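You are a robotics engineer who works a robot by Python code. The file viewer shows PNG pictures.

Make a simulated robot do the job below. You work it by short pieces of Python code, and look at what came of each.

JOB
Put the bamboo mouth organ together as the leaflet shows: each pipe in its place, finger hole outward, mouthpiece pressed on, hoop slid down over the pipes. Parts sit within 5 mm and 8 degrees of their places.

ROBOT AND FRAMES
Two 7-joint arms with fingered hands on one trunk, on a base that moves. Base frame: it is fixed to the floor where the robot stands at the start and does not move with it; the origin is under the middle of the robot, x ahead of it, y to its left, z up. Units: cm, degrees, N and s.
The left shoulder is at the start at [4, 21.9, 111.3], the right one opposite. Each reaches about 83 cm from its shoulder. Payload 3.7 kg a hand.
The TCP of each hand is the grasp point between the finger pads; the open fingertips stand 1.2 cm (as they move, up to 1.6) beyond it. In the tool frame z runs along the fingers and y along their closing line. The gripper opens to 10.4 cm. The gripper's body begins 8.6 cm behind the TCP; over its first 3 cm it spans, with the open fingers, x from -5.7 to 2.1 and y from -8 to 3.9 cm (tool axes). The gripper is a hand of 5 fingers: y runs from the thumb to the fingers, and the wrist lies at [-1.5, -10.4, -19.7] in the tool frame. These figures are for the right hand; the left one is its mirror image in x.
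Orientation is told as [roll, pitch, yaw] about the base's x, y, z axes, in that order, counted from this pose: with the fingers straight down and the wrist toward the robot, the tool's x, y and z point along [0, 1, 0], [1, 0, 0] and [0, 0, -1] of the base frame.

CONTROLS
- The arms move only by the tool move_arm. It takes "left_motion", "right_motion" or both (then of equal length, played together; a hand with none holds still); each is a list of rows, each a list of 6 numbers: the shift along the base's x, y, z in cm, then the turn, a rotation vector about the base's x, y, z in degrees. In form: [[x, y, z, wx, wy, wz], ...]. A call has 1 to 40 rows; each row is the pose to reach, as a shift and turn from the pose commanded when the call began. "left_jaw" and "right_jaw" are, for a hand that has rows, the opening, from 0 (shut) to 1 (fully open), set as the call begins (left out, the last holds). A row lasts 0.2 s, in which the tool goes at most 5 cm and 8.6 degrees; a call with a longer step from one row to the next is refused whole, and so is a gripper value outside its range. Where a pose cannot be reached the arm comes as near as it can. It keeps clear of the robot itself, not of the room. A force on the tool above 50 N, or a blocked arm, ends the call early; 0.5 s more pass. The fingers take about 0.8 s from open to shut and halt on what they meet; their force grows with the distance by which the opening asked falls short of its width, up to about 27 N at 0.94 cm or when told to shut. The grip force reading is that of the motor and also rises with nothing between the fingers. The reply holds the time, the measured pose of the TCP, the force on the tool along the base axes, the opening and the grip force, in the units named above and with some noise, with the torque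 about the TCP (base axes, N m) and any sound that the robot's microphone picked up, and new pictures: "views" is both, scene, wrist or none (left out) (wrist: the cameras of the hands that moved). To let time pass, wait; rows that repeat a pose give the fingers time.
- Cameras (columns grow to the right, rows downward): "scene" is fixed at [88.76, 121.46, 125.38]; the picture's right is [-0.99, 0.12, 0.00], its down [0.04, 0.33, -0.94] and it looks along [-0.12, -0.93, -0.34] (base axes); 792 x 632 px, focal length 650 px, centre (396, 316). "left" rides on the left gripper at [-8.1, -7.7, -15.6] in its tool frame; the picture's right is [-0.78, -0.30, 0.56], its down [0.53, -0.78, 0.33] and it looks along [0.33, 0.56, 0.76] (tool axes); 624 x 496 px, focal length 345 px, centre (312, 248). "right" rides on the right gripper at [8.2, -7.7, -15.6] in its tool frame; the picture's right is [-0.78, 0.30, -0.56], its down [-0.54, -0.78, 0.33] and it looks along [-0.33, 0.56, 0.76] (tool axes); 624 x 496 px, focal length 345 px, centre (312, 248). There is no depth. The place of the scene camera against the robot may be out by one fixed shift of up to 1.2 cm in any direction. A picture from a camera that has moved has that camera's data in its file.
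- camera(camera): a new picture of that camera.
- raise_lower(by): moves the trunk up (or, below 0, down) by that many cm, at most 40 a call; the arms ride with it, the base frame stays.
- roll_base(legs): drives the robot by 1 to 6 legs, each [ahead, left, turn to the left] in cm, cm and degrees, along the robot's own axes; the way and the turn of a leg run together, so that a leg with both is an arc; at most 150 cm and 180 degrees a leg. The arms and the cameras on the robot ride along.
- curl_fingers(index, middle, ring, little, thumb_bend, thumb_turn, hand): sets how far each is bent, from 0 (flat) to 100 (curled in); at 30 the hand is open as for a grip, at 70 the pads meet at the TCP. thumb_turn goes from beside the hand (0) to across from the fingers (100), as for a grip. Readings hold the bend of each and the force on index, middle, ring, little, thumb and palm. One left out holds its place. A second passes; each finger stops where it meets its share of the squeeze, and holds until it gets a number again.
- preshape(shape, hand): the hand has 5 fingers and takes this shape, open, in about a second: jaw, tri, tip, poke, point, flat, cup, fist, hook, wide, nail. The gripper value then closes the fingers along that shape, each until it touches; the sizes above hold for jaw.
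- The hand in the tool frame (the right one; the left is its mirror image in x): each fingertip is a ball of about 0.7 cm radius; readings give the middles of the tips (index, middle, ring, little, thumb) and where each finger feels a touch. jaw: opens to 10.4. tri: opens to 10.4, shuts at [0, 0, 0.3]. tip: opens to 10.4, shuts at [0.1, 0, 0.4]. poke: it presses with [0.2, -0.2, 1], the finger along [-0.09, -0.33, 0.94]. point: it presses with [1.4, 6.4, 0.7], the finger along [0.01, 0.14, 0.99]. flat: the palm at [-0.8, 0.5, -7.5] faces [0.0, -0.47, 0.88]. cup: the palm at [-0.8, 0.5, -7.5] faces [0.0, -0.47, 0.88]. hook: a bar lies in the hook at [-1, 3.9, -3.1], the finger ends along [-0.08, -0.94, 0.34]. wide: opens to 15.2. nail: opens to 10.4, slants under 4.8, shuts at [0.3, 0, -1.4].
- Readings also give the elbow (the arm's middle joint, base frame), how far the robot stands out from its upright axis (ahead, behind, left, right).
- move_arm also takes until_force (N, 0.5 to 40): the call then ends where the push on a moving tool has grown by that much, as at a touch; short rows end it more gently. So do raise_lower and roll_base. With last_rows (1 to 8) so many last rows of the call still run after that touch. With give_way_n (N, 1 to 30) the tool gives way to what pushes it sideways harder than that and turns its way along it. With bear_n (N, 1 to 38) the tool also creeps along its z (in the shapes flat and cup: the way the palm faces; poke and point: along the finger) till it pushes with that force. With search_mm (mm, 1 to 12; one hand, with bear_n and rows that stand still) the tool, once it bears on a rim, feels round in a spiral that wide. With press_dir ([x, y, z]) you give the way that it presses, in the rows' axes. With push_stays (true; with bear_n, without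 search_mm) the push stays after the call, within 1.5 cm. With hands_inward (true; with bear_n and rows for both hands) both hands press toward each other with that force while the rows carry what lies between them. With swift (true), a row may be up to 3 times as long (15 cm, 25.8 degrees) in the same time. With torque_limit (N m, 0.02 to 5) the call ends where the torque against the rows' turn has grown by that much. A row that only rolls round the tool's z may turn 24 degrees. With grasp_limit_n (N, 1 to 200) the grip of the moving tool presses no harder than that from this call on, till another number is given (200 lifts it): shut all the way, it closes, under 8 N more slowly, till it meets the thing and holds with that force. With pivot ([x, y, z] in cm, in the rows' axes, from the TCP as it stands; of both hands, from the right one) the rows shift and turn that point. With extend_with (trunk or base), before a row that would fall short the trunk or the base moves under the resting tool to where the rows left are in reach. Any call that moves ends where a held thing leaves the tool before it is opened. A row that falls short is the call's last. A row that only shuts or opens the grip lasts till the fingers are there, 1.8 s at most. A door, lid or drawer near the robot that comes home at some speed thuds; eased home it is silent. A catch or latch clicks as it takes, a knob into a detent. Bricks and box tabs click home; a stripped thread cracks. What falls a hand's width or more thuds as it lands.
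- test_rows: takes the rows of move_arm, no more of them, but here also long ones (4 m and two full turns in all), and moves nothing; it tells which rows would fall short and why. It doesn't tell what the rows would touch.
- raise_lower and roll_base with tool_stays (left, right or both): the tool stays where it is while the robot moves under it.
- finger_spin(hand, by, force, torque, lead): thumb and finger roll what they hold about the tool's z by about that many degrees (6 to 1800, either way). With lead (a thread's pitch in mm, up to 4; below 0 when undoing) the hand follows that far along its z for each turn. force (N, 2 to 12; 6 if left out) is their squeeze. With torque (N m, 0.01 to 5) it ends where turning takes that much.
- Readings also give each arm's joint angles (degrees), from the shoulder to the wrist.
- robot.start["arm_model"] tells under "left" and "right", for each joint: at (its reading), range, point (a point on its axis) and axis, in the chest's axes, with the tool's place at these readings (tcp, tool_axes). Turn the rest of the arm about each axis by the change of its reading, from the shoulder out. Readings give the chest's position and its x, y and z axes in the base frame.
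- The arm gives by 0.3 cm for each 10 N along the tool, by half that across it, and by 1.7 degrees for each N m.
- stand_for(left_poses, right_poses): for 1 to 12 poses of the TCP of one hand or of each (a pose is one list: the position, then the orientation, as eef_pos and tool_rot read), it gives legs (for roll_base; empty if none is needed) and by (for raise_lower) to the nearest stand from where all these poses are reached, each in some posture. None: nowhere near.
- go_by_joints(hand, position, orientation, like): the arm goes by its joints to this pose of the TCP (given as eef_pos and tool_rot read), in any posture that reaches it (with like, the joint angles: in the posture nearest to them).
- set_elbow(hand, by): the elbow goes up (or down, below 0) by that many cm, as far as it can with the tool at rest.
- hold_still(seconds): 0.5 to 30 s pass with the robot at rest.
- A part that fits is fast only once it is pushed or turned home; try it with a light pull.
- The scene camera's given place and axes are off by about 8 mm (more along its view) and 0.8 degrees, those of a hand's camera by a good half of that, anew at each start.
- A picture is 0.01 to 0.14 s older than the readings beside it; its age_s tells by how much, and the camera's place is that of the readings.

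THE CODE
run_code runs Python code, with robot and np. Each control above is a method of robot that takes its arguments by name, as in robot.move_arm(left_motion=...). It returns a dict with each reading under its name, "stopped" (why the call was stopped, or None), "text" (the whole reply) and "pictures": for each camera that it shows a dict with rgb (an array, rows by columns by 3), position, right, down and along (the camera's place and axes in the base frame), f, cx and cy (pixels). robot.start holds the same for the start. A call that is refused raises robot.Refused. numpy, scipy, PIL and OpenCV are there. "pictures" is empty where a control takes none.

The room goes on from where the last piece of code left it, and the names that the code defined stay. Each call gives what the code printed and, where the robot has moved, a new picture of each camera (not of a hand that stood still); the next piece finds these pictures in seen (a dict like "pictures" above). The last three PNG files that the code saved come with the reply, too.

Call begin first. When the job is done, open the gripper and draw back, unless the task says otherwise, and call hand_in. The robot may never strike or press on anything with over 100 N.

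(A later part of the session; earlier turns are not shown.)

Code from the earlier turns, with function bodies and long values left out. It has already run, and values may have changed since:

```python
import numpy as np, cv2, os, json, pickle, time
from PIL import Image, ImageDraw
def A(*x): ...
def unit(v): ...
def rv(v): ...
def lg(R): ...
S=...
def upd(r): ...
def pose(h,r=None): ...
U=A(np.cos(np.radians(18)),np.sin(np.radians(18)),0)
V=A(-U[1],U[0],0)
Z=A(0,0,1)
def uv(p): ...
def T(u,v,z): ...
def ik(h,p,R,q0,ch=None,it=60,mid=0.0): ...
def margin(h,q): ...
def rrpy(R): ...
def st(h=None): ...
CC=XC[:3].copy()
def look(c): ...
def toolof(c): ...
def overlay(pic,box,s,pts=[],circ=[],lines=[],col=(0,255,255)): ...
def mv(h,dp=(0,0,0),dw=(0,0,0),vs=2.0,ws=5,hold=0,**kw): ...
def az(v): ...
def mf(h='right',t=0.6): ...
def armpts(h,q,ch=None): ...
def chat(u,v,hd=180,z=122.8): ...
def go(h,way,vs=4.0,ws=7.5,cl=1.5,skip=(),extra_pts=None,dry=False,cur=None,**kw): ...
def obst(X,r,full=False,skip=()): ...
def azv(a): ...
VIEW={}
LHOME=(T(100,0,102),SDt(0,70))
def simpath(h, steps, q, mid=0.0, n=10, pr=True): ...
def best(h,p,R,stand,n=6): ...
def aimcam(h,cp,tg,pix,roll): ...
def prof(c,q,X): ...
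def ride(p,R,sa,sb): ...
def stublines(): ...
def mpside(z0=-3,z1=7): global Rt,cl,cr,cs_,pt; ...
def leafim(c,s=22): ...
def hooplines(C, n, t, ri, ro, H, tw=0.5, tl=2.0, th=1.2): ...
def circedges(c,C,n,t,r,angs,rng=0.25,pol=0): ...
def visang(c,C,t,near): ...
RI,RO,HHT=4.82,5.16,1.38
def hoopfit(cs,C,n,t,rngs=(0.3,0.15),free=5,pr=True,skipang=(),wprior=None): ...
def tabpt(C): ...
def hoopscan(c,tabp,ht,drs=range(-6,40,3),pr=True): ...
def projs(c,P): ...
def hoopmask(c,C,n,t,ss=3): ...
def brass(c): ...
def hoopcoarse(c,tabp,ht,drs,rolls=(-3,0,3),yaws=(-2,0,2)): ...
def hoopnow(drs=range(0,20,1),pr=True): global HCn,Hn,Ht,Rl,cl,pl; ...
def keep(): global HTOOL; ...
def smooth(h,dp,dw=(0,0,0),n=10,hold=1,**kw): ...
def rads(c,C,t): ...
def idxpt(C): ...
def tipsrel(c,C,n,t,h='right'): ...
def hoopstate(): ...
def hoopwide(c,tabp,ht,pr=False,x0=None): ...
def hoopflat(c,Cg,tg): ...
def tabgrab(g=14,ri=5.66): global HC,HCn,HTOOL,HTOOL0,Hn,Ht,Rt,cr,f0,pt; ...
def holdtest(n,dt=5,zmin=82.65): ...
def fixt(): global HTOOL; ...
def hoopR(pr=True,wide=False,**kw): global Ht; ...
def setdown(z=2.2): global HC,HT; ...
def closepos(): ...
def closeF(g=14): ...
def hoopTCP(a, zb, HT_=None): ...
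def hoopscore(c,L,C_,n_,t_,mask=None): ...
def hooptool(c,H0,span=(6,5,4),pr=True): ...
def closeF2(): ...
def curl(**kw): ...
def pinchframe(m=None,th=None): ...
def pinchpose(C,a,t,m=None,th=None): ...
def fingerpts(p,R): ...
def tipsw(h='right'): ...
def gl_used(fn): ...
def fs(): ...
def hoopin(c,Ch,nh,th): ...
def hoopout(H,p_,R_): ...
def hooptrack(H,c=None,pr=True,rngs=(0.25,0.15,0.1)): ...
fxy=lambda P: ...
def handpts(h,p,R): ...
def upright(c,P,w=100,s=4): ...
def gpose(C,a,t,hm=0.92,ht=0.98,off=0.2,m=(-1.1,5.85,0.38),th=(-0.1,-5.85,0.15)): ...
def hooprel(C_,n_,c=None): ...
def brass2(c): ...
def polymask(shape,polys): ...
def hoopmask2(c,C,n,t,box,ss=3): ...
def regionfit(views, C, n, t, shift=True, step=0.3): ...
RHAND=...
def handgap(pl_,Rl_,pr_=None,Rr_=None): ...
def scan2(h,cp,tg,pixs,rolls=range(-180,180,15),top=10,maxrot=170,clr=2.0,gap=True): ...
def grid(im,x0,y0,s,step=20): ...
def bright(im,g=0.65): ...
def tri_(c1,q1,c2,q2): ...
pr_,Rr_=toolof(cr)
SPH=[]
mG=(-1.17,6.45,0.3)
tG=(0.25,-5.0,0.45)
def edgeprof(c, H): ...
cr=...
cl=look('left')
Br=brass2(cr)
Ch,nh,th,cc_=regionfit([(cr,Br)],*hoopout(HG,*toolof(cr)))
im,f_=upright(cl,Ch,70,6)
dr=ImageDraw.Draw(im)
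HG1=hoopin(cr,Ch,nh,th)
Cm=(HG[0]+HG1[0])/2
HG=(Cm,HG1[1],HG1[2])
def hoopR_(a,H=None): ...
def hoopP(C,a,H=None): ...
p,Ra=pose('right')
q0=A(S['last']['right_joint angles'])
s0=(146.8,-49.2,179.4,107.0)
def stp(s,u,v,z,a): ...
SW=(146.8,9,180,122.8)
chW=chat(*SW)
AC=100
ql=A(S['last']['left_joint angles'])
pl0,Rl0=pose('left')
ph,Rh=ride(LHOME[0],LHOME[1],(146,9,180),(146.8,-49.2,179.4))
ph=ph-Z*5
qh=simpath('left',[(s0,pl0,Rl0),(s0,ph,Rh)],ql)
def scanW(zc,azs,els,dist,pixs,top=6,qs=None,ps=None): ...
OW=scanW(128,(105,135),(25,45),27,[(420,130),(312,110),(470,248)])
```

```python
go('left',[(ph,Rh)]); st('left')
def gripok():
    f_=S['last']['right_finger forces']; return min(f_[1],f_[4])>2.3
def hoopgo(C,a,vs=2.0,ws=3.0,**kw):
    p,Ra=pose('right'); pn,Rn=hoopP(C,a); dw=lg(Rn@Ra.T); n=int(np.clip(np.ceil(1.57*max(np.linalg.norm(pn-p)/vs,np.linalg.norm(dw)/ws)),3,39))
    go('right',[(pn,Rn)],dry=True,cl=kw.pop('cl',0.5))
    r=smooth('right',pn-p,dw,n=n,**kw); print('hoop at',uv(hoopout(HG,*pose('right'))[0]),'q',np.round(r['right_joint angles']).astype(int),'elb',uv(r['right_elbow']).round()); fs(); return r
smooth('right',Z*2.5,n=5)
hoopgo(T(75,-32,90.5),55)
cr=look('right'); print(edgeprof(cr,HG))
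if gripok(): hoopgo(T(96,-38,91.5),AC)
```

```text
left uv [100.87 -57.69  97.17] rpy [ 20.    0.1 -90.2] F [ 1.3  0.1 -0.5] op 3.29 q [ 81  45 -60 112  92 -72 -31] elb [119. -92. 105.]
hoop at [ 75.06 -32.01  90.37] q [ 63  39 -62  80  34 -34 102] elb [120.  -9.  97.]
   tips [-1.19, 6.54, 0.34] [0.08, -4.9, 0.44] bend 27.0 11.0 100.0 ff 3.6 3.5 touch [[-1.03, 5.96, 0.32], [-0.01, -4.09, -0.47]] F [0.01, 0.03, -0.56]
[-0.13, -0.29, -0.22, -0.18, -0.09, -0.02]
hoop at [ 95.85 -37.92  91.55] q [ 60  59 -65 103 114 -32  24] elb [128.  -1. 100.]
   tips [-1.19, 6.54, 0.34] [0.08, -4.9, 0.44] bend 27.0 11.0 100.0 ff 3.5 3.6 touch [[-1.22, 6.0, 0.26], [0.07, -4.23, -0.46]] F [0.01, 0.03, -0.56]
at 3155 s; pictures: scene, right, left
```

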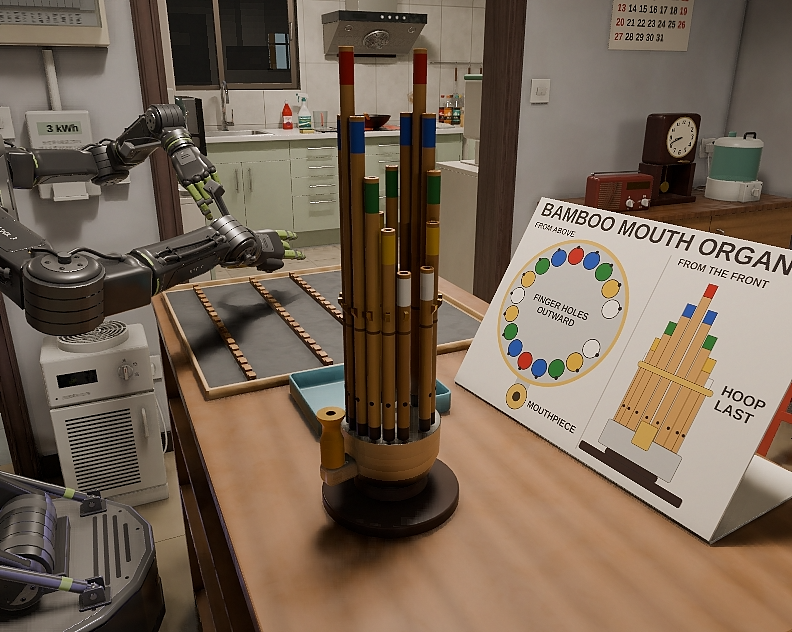

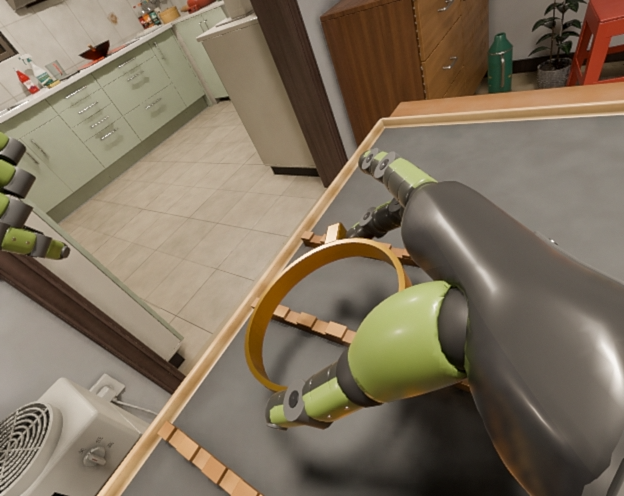

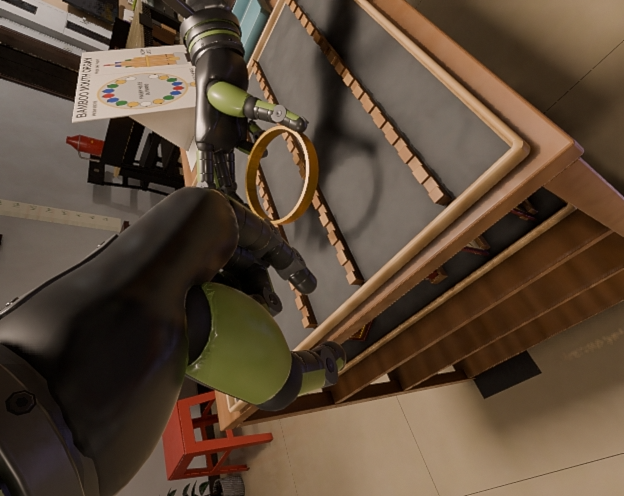

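```python
cr=look('right'); cl=look('left')
PM=A(-1.1,6.0,0.3); PT=A(0.0,-4.1,-0.48)
def hooppiv(H,deg,piv=None):
    ax_=unit(PM-PT); Q=rv(ax_*deg); o_=(PM+PT)/2; return o_+Q@(H[0]-o_),Q@H[1],Q@H[2]
def sat(c):
    im=c['rgb'].astype(np.float32); R_,G_,B_=im[...,0],im[...,1],im[...,2]
    s=np.clip((0.36-(B_+2)/(R_+4))/0.12,-1,1); s[(G_>0.93*R_)&(s>0)]=-1; return s
Br=sat(cr); Br[polymask(Br.shape,RHAND)]=0
sc=[((hoopmask(cr,*hoopout(hooppiv(HG,g),*toolof(cr)),ss=1)*Br).sum(),g) for g in np.arange(-24,24.1,1)]
g=max(sc)[1]; print(max(sc)); H2=hooppiv(HG,g); Ch,nh,th=hoopout(H2,*toolof(cr)); hooprel(Ch,nh,cr)
overlay(cr,(200,180,460,490),3,lines=hooplines(Ch,nh,th,RI,RO,HHT)).save('/tmp/b.png')
im,f_=upright(cl,Ch,80,5); im0=im.copy(); dr=ImageDraw.Draw(im)
for l in hooplines(Ch,nh,th,RI,RO,HHT)[1:4:2]: dr.line([f_(x) for x in l],fill=(0,255,255))
im.save('/tmp/a.png')
```

```text
(np.float64(1868.8018302952405), np.float64(-12.0))
   a=99.2 tips(fwd,lat,up) [[-0.44, 5.77, -0.54], [-0.44, -5.74, -0.25]] front up -11.8 finger side up 0.8
at 3155 s; pictures: b.png, a.png
```

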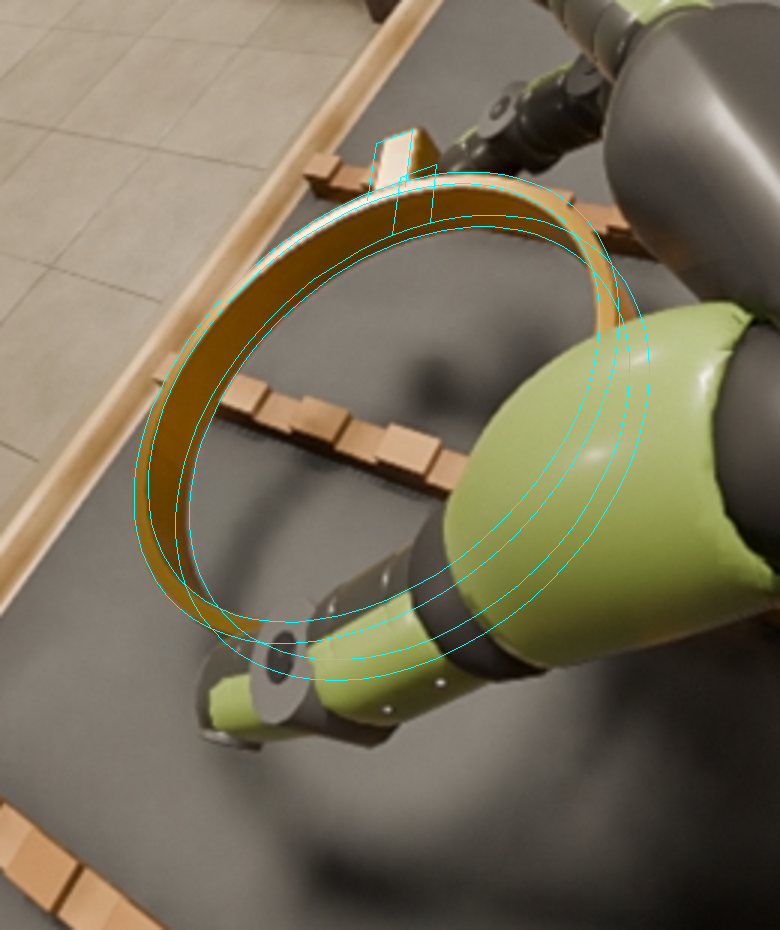

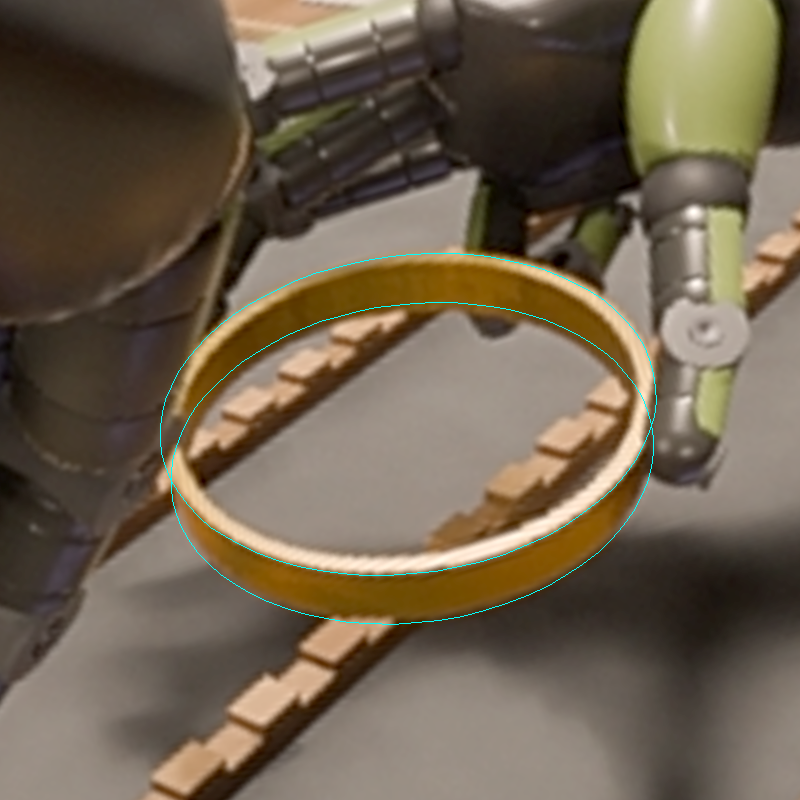

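```python
nF=Rr_.T@Z if False else None
HF=(HG[0],unit(hooppiv(HG,5.3)[1]),HG[2])     # hoop in the tool as it was on the felt
print(HF[1], np.degrees(np.arcsin(HF[1][0])))
q0=A(S['last']['right_joint angles']); p,Ra=pose('right'); s0=(146.8,-49.2,179.4,107.0)
for (u_,v_,a_) in ((71,-30,10),(71,-26,10),(71,-26,15),(72,-24,15)):
    pn,Rn=hoopP(T(u_,v_,83.95),a_,HF); X,rr=fingerpts(pn,Rn)
    Pq=np.c_[X@U,X@V,X[:,2]]; cb=(np.linalg.norm(np.maximum(np.maximum(A(84.2,-51,80)-Pq,Pq-A(112,2,84.4)),0),axis=1)-rr).min()
    q=simpath('right',[(s0,p,Ra),(s0,*hoopP(T(76,-30,90.5),50)),(s0,pn,Rn)],q0,pr=False)
    print(u_,v_,a_,'rack clearance %.1f'%cb,np.round(q),margin('right',q),'arm',obst(*armpts('right',q,chat(*s0))))
    pn2,Rn2=gpose(T(u_,v_,83.9),a_+62,54,off=-0.4,m=mG,th=tG); print('   regrip',best('right',pn2,Rn2,s0,n=4))
```

```text
[ 0.79  0.08 -0.61] 52.17118524447691
71 -30 10 rack clearance 2.1 [ 63.  13. -61.  58.  -6. -72. 139.] 33.21717787484914 arm (4.177037527088686, 'rack')
   regrip (36, [63, 23, -41, 38, 91, -38, 10])
71 -26 10 rack clearance 2.1 [ 62.  18. -60.  61.  -4. -70. 137.] 34.69248947872657 arm (4.098245971493341, 'rack')
   regrip (29, [64, 23, -34, 31, 93, -43, 1])
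71 -26 15 rack clearance 2.1 [ 61.  21. -60.  64.  -2. -66. 134.] 37.61125905980657 arm (3.981253481817788, 'rack')
   regrip None
72 -24 15 rack clearance 2.1 [ 60.  25. -60.  68.  -1. -66. 134.] 38.006530451741924 arm (3.775418913800566, 'rack')
   regrip (11, [77, 23, -95, 13, -15, 47, 157])
at 3155 s; pictures: none, as the robot has not moved
```

```python
hoopgo(T(77,-33,90.5),55,vs=2.0,ws=3)
hoopgo(T(72,-33,87.6),8,vs=2.0,ws=3,cl=0.3)
def pivfit(c,H,span=24,pr=True):
    B=sat(c); B[polymask(B.shape,RHAND)]=0
    sc=[((hoopmask2(c,*hoopout(hooppiv(H,g),*toolof(c)),(200,190,460,460),ss=2)*B[190:460,200:460]).sum(),g) for g in np.arange(-span,span+.1,1.0)]
    k=int(np.argmax([s_[0] for s_ in sc])); g=sc[k][1]
    if 0<k<len(sc)-1: y0,y1,y2=[sc[j][0] for j in (k-1,k,k+1)]; g+=0.5*(y0-y2)/(y0-2*y1+y2)
    if pr: print('   pivot %.1f score %.0f'%(g,sc[k][0]))
    return g
cr=look('right'); g=pivfit(cr,HG,36); Ch,nh,th=hoopout(hooppiv(HG,g),*toolof(cr)); hooprel(Ch,nh,cr)
overlay(cr,(200,180,460,490),3,lines=hooplines(Ch,nh,th,RI,RO,HHT)).save('/tmp/b.png')
```

```text
hoop at [ 77.11 -33.13  90.39] q [ 62  41 -63  87  30 -37 108] elb [121.  -7.  97.]
   tips [-1.19, 6.54, 0.34] [0.08, -4.9, 0.44] bend 27.0 11.0 100.0 ff 3.5 3.3 touch [[-1.09, 6.04, 0.36], [-0.01, -4.18, -0.4]] F [0.01, 0.03, -0.56]
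hoop at [ 71.93 -32.93  87.77] q [ 62  10 -59  63 -12 -79 142] elb [115. -23.  94.]
   tips [-1.19, 6.54, 0.34] [0.08, -4.9, 0.44] bend 27.0 11.0 100.0 ff 3.4 3.3 touch [[-1.05, 5.98, 0.38], [0.01, -4.12, -0.38]] F [0.01, 0.03, -0.56]
   pivot -26.7 score 3605
   a=7.0 tips(fwd,lat,up) [[-0.4, 5.77, -0.55], [-0.4, -5.73, -0.01]] front up -25.7 finger side up 2.2
at 3166 s; pictures: scene, right, b.png
```

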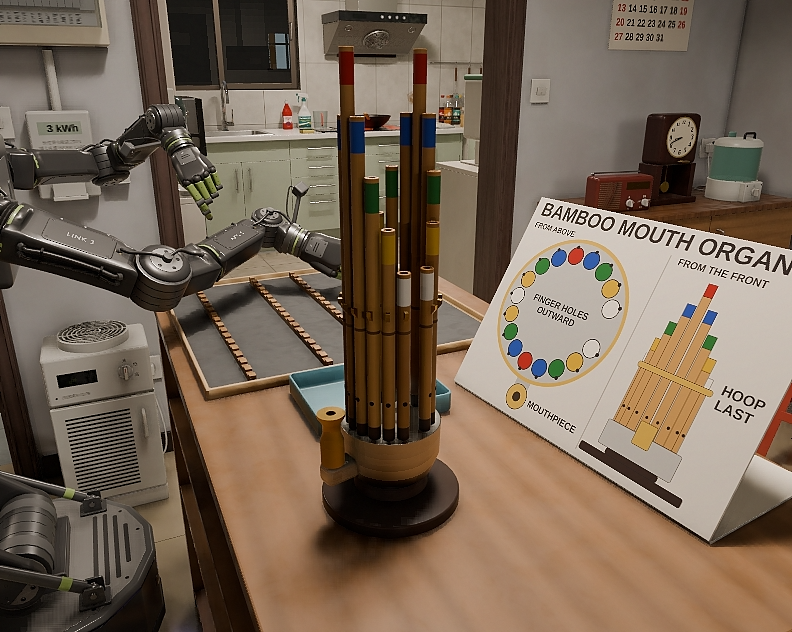

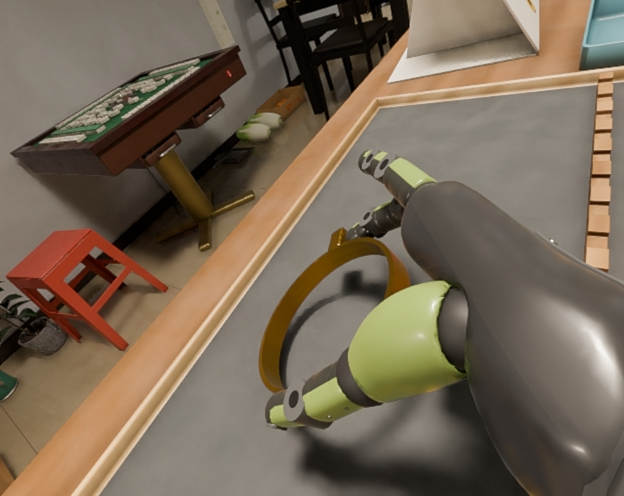

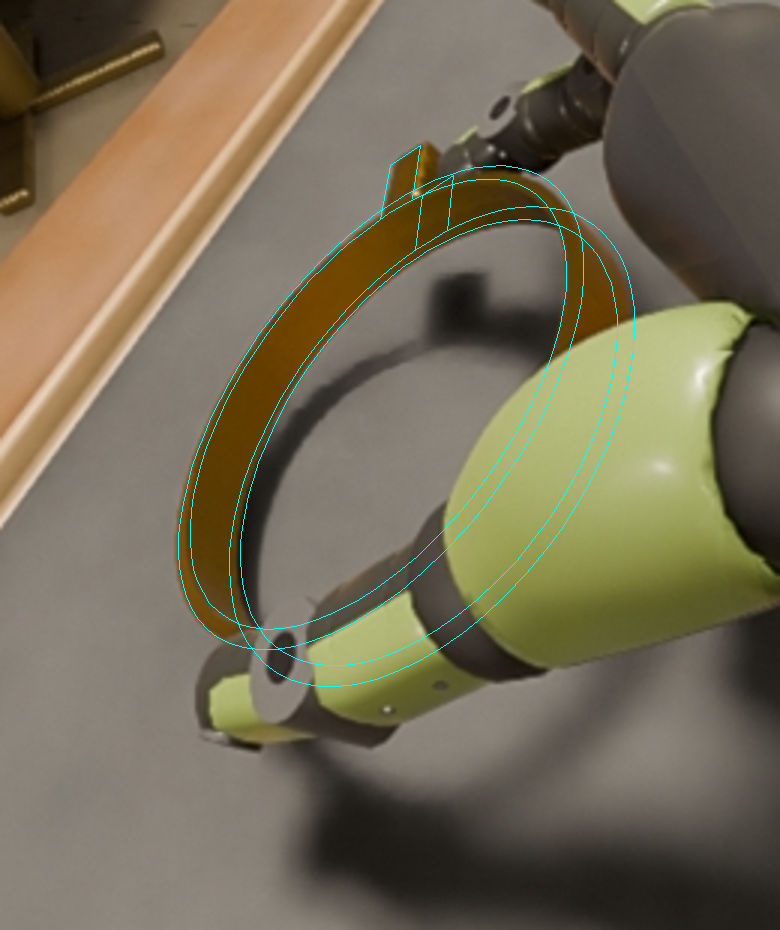

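```python
pn,Rn=hoopP(T(72,-33,83.95),8,HF); p,Ra=pose('right')
smooth('right',pn+Z*0.7-p,lg(Rn@Ra.T),n=16,until_force=3); print(mf('right',0.5)); fs()
cr=look('right'); g=pivfit(cr,HG,30)
for k in range(6):
    r=mv('right',-Z*0.15,vs=0.15,hold=2); F_=r.get('right_mean force'); print(uv(pose('right')[0])[2]-pn[2],F_,r['right_finger forces'])
    if F_[2]>0.1 or r['right_finger forces'][3]>0.5: break
fs(); cr=look('right'); g=pivfit(cr,HG,30); Ch,nh,th=hoopout(hooppiv(HG,g),*toolof(cr)); hooprel(Ch,nh,cr); print(uv(Ch))
```

```text
[ 0.11 -0.03 -0.43]
   tips [-1.11, 6.61, 0.27] [-0.17, -4.66, 0.44] bend 26.0 11.0 100.0 ff 2.1 2.1 touch [[-1.13, 5.92, 0.25], [-0.26, -4.13, 0.34]] F [0.11, -0.03, -0.43]
   pivot -2.6 score 2842
0.5508420512190639 [0.41, 0.08, -0.43] [0.0, 2.1, 0.0, 0.0, 2.0, 0.1]
0.47084205121906564 [-0.2, -0.04, 0.08] [0.0, 2.1, 0.0, 0.0, 1.9, 0.0]
0.14084205121906734 [0.52, 0.29, 0.4] [0.0, 2.0, 0.0, 0.0, 1.8, 0.1]
   tips [-1.11, 6.61, 0.27] [0.01, -4.74, 0.46] bend 26.0 11.0 100.0 ff 2.0 1.8 touch [[-1.12, 5.98, 0.33], [-0.11, -4.12, -0.11]] F [0.52, 0.29, 0.4]
   pivot 1.4 score 2483
   a=7.3 tips(fwd,lat,up) [[-0.5, 5.83, -0.43], [-0.5, -5.58, -0.51]] front up -3.5 finger side up 0.1
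[ 72.21 -32.84  84.05]
at 3173 s; pictures: scene, right
```

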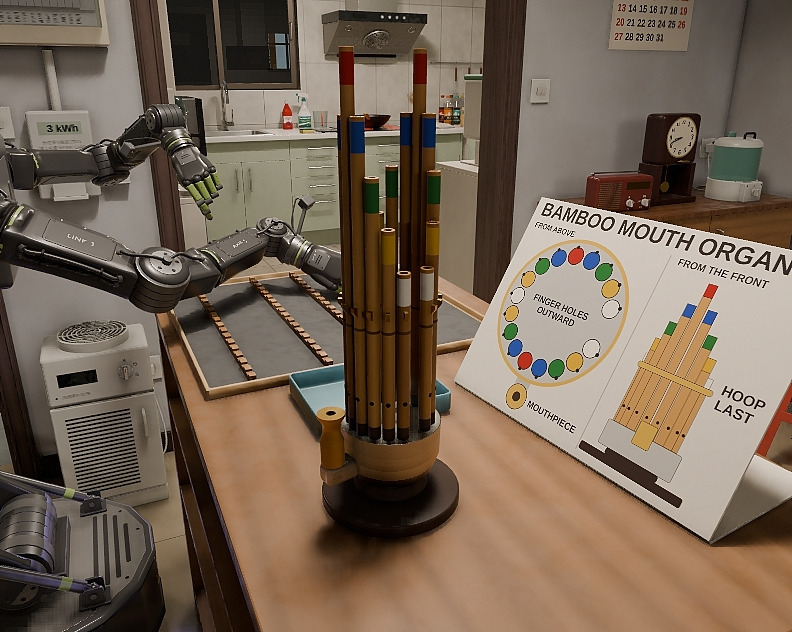

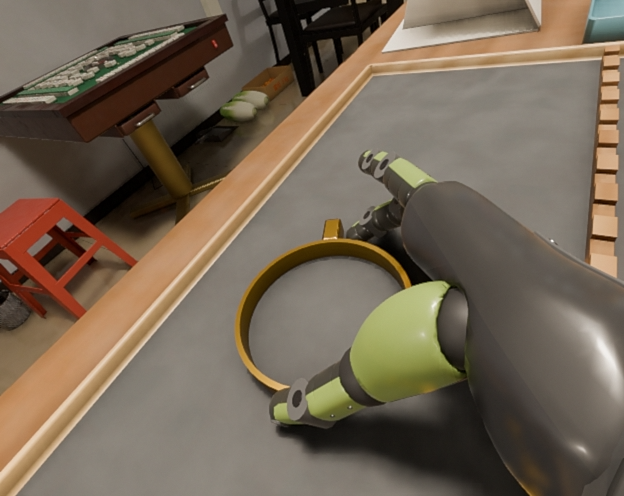

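```python
Cb=hoopflat(cr,T(72.2,-32.85,83.85),azv(-66))
r=upd(robot.curl_fingers(hand='right',middle=22,thumb_bend=20)); fs(); mf('right',1.2); fs()
cr=look('right'); HC=hoopflat(cr,Cb,azv(-66))
mv('right',Z*3.2,vs=1.0,hold=1)
cr=look('right'); HC=hoopflat(cr,HC,azv(-66))
def tabaz(c,C,a0):
    B=sat(c); aa=np.arange(a0-20,a0+20.1,0.5); out=[]
    for a_ in aa:
        P_=np.array([C-Z*0.15+azv(a_)*r_+azv(a_+90)*w_ for r_ in np.arange(5.6,7.0,0.1) for w_ in np.arange(-0.5,0.51,0.1)]); q=projs(c,P_)-0.5
        out.append(cv2.remap(B,q[None,:,0].astype(np.float32),q[None,:,1].astype(np.float32),cv2.INTER_LINEAR).mean())
    out=np.array(out); w_=np.clip(out-(out.max()-0.4),0,None); return float((aa*w_).sum()/w_.sum())
ta=tabaz(cr,HC,-66); print('tab',ta); HT=azv(ta)
overlay(cr,(200,180,460,490),3,lines=hooplines(HC,Z,HT,RI,RO,HHT)).save('/tmp/b.png')
for da in (125,130,135,140):
    pn2,Rn2=gpose(HC,ta+da,54,off=-0.4,m=mG,th=tG); print(da,best('right',pn2,Rn2,s0,n=4))
```

```text
hoop [ 72.25 -32.79  83.82] tilt uv [0. 0.] inl 75/97
   tips [-1.08, 7.25, 0.04] [0.35, -5.22, 0.37] bend 22.0 33.0 98.0 ff 0.1 0.0 touch [[-1.12, 5.98, 0.33], [-0.11, -4.12, -0.11]] F [-0.07, -0.01, -0.1]
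   tips [-1.08, 7.25, 0.04] [0.43, -5.3, 0.22] bend 22.0 33.0 99.0 ff 0.1 0.0 touch [[-1.12, 5.98, 0.33], [-0.11, -4.12, -0.11]] F [0.12, 0.12, 0.09]
hoop [ 72.25 -32.79  83.8 ] tilt uv [0. 0.] inl 76/99
hoop [ 72.14 -32.9   83.79] tilt uv [0. 0.] inl 70/89
tab -69.51327730329014
125 (54, [62, 31, -63, 65, 39, -27, 89])
130 (55, [66, 32, -69, 61, 57, -22, 75])
135 (54, [69, 32, -74, 56, 83, -19, 51])
140 (48, [66, 29, -64, 50, 97, -26, 27])
at 3176 s; pictures: scene, right, b.png
```

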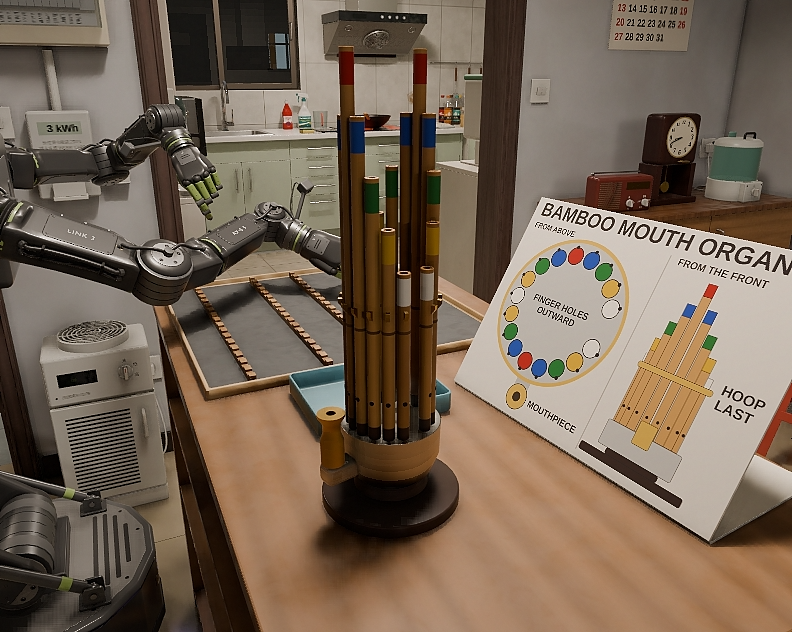

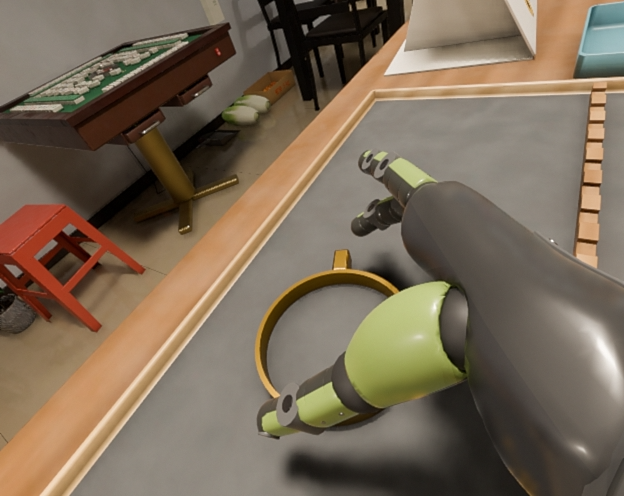

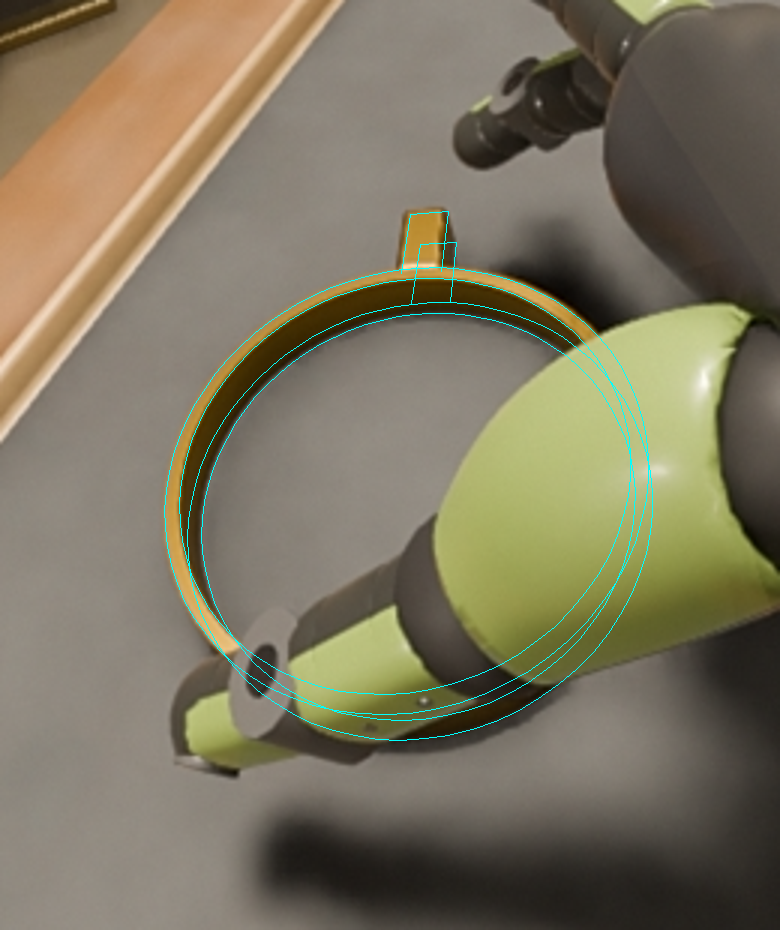

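```python
r=upd(robot.curl_fingers(hand='right',thumb_bend=20)); mf('right',1.0); r=upd(robot.curl_fingers(hand='right',middle=24)); fs()
AG=ta+138; TG=53.5
pG,RG=gpose(HC,AG,TG,hm=0.9,ht=0.98,off=-0.45,m=mG,th=tG)
go('right',[(pG+Z*3.2,RG)],cl=0.5,vs=2,ws=5); st('right')
pL,RL=aimcam('left',HC+36*azv(AG+88)+Z*9,HC+Z*4-azv(AG)*3,(420,130),-75); print(uv(pL),rrpy(RL),handgap(pL,RL))
go('left',[(pL,RL)]); st('left')
cr=look('right'); HC=hoopflat(cr,HC,HT)
pG,RG=gpose(HC,AG,TG,hm=0.9,ht=0.98,off=-0.45,m=mG,th=tG)
X,rr=fingerpts(pG,RG); tabp=np.array([HC+HT*r_-Z*h_ for r_ in (5.5,6.1,6.7) for h_ in (0.6,0.9)]); print('tab clearance',(np.linalg.norm(X[:,None]-tabp[None],axis=2).min(1)-rr-0.65).round(1))
```

```text
tips [-1.06, 7.03, 0.24] [0.1, -6.64, -0.18] bend 24.0 23.0 97.0 ff 0.0 0.0 touch [[-1.12, 5.98, 0.33], [-0.11, -4.12, -0.11]] F [-0.44, 0.01, -0.38]
right uv [ 72.89 -32.34  87.4 ] rpy [ 53.4  -4.3 -16.4] F [ 0.3 -0.2  0.3] op 15.09 q [ 69  32 -67  55  89 -26  40] elb [117. -12.  98.]
[ 86.18 -46.24  97.75] [ 72.57 -14.18 -71.8 ] 12.221724351365902
left uv [ 86.16 -46.22  97.73] rpy [ 72.4 -14.2 -71.9] F [-0.2 -0.3 -1.1] op 3.29 q [ 66  20 -72 105  -5 -60   2] elb [114. -80.  96.]
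hoop [ 72.3  -32.84  83.89] tilt uv [0. 0.] inl 78/109
tab clearance [ 5.7  3.2  3.6  5.3 10.1  2.4  1.9  9.8  9.3  4.6  4.2  1.9  1.3  0.9  1.4  3.4  3.2  7.4  5.1  4.4  5.   8.2 12.7 17.4 18.5]
at 3185 s; pictures: scene, right, left
```

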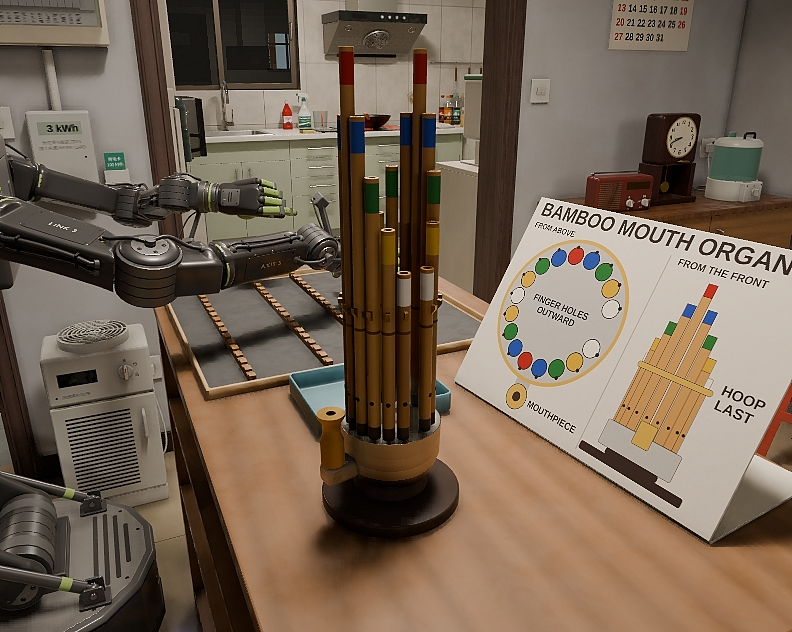

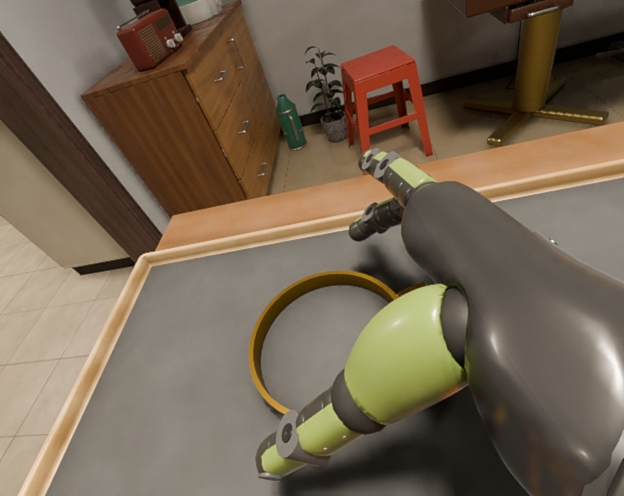

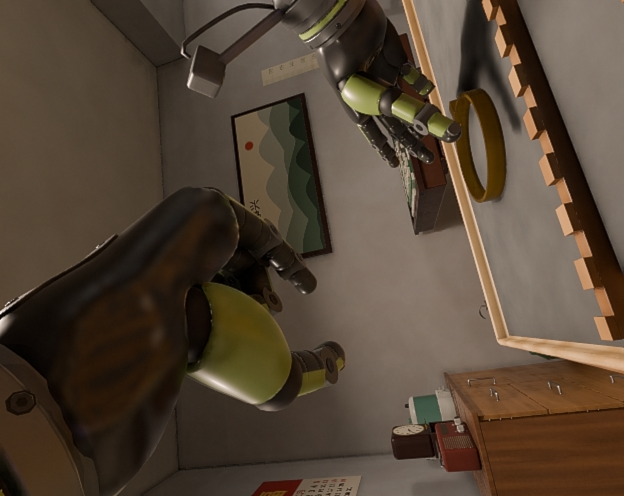

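```python
p,Ra=pose('right'); mv('right',pG+Z*0.6-p,lg(RG@Ra.T),vs=0.5,hold=2,until_force=2,grasp_limit_n=17)
cr=look('right'); HC=hoopflat(cr,HC,HT); pG,RG=gpose(HC,AG,TG,hm=0.9,ht=0.98,off=-0.45,m=mG,th=tG)
for k in range(6):
    p,Ra=pose('right')
    if p[2]<pG[2]+0.04: break
    d_=(pG-p)*0.8; d_[2]=max(d_[2],-0.2)
    r=mv('right',d_,lg(RG@Ra.T)*0.7,vs=0.3,hold=2); print(uv(pose('right')[0]),r.get('right_mean force'),r['right_finger forces'])
    if max(r['right_finger forces'])>0.5: break
r=upd(robot.curl_fingers(hand='right',middle=27)); mf('right',0.8); fs(); print([uv(x) for x in tipsw()],S['last']['right_finger forces'])
cl=look('left'); cr=look('right'); HC=hoopflat(cr,HC,HT); print(tipsrel(cr,HC,Z,azv(AG)))
upright(cl,HC+Z*2-azv(AG)*1,95,4)[0].save('/tmp/a.png')
```

```text
hoop [ 72.28 -32.88  83.8 ] tilt uv [0. 0.] inl 79/109
[ 73.14 -32.73  84.45] [0.28, 0.37, -0.15] [0.0, 0.0, 0.1, 0.0, 0.0, 0.0]
[ 73.3  -32.7   84.27] [-0.19, -0.11, -0.09] [0.0, 0.0, 0.1, 0.0, 0.0, 0.1]
[ 73.17 -32.65  84.04] [-0.25, -0.05, -0.17] [0.0, 0.0, 0.0, 0.0, 0.0, 0.1]
   tips [-1.05, 6.41, 0.27] [0.1, -6.64, -0.18] bend 26.0 20.0 98.0 ff 0.3 0.0 touch [[-1.12, 5.98, 0.33], [-0.11, -4.12, -0.11]] F [-0.06, 0.33, -0.24]
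[array([ 64.54, -28.86,  87.28]), array([ 67.09, -30.44,  83.57]), array([ 64.94, -26.17,  83.66]), array([ 76.41, -25.74,  85.11]), array([ 79.56, -34.47,  83.69])] [0.1, 0.3, 0.1, 0.1, 0.0, 0.1]
hoop [ 72.34 -32.93  83.89] tilt uv [0. 0.] inl 81/115
[[-0.95, -8.66, 3.39], [-0.41, -5.71, -0.32], [-1.22, 7.38, -0.2]]
at 3191 s; pictures: scene, right, a.png
```

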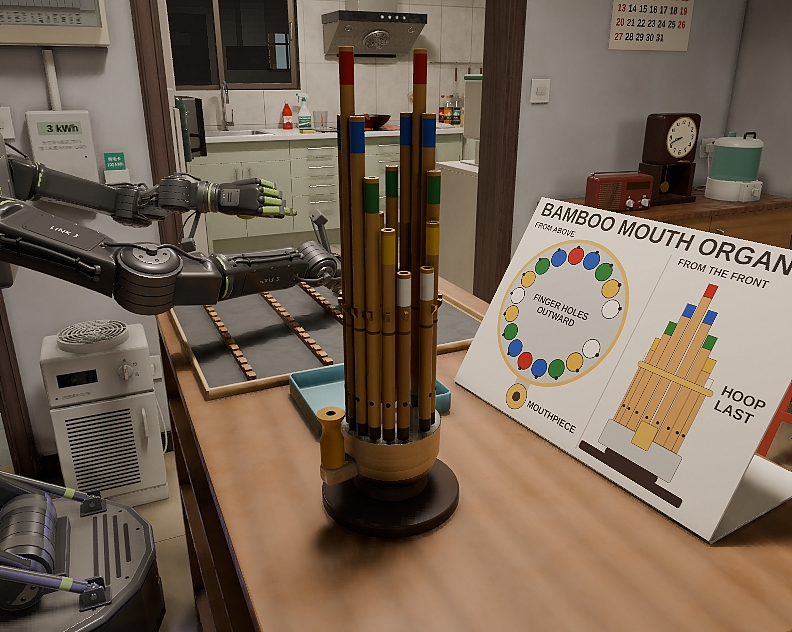

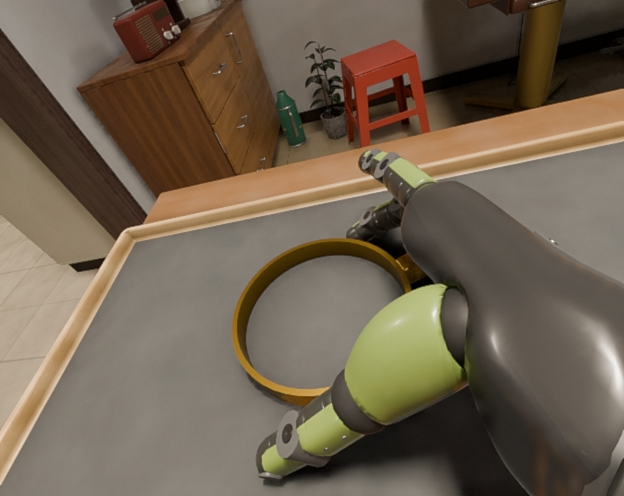

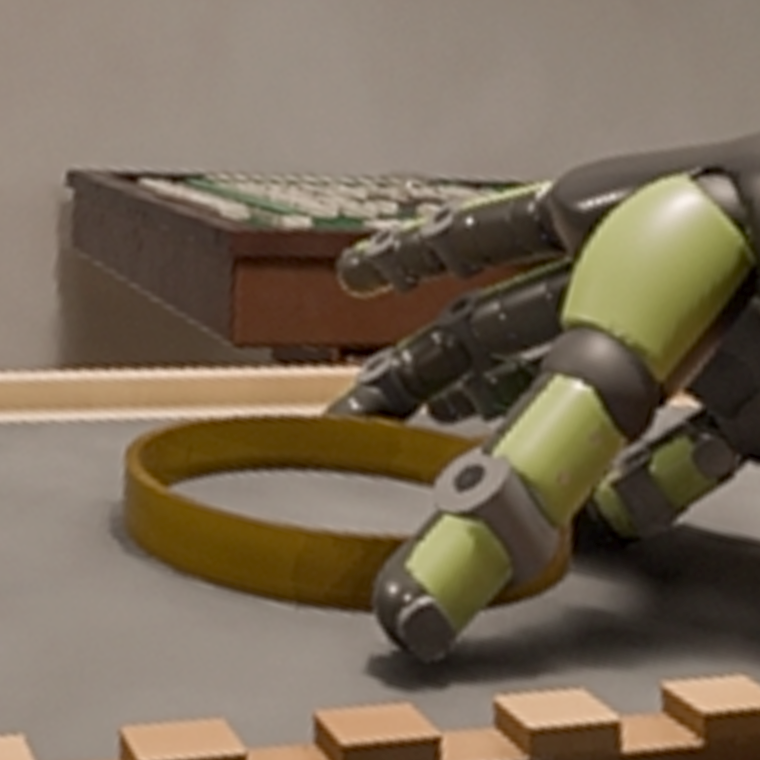

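```python
r=mv('right',-Z*0.07+azv(AG)*0.05,vs=0.2,hold=2); print(r.get('right_mean force'),r['right_finger forces'],[uv(x) for x in tipsw()])
r=upd(robot.curl_fingers(hand='right',thumb_bend=60)); fs()
for k in range(3): mf('right',1.0); fs()
cr=look('right'); HC2=hoopflat(cr,HC+azv(AG-90)*0.4,HT); hooprel(HC2,Z,cr)
HG=hoopin(cr,HC2,Z,HT); HF=HG
smooth('right',Z*0.3,n=3); mf('right',1.0); fs()
smooth('right',Z*0.9,n=4); mf('right',1.0); fs()
cl=look('left'); cr=look('right'); g=pivfit(cr,HG,12)
Br=brass2(cr); Br[polymask(Br.shape,RHAND)]=0
Ch,nh,th,cc_=regionfit([(cr,Br)],*hoopout(hooppiv(HG,g),*toolof(cr)),step=0.2); hooprel(Ch,nh,cr)
im,f_=upright(cl,Ch,70,6); dr=ImageDraw.Draw(im)
for l in hooplines(Ch,nh,th,RI,RO,HHT)[1:4:2]: dr.line([f_(x) for x in l],fill=(0,255,255))
im.save('/tmp/a.png')
overlay(cr,(200,180,460,490),3,lines=hooplines(Ch,nh,th,RI,RO,HHT)).save('/tmp/b.png')
```

```text
[-0.33, 0.04, -0.2] [0.0, 0.1, 0.0, 0.2, 0.1, 0.1] [array([ 64.67, -28.9 ,  87.22]), array([ 67.22, -30.48,  83.51]), array([ 65.07, -26.21,  83.6 ]), array([ 76.54, -25.78,  85.05]), array([ 79.69, -34.52,  83.63])]
   tips [-0.97, 7.09, 0.16] [0.0, -4.19, 0.49] bend 23.0 3.0 100.0 ff 6.3 8.6 touch [[-0.99, 6.53, 0.12], [-0.22, -3.75, 0.22]] F [0.29, 0.08, 1.25]
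   tips [-1.01, 6.91, 0.2] [1.3, -4.21, 0.53] bend 24.0 6.0 96.0 ff 5.5 5.4 touch [[-1.04, 6.4, 0.23], [-4.91, 1.1, -4.09], [1.08, -3.6, -0.2]] F [-0.02, 0.33, 0.67]
   tips [-1.03, 6.93, 0.27] [0.48, -4.22, 0.45] bend 24.0 3.0 100.0 ff 7.5 7.5 touch [[-0.97, 6.49, 0.21], [-4.94, 0.97, -4.09], [0.38, -3.68, -0.23]] F [-0.19, -0.04, 0.11]
   tips [-1.03, 6.93, 0.27] [0.48, -4.22, 0.45] bend 24.0 3.0 100.0 ff 7.4 7.5 touch [[-0.97, 6.5, 0.24], [-4.88, 0.93, -4.06], [0.47, -3.6, -0.18]] F [-0.17, 0.0, 0.11]
hoop [ 71.6  -33.03  83.78] tilt uv [0. 0.] inl 65/108
   a=68.0 tips(fwd,lat,up) [[-0.67, 5.53, -0.3], [-0.67, -5.72, -0.09]] front up 0.0 finger side up 0.0
   tips [-1.22, 7.03, 0.25] [0.48, -4.22, 0.45] bend 24.0 3.0 100.0 ff 7.0 6.9 touch [[-1.11, 6.5, 0.24], [0.4, -3.57, -0.2]] F [-0.11, -0.14, -0.54]
   tips [-1.22, 7.03, 0.25] [0.48, -4.22, 0.45] bend 24.0 3.0 100.0 ff 6.9 6.9 touch [[-1.14, 6.54, 0.17], [0.39, -3.64, -0.29]] F [0.16, -0.08, -0.71]
   pivot -1.4 score 2745
region hoop [ 71.75 -32.8   85.15] tilt uv [-1.1  2.8] score 3793 shift []
   a=67.4 tips(fwd,lat,up) [[-0.38, 5.73, -0.35], [-0.38, -5.64, -0.42]] front up 2.2 finger side up -2.1
at 3200 s; pictures: scene, right, a.png, b.png
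```

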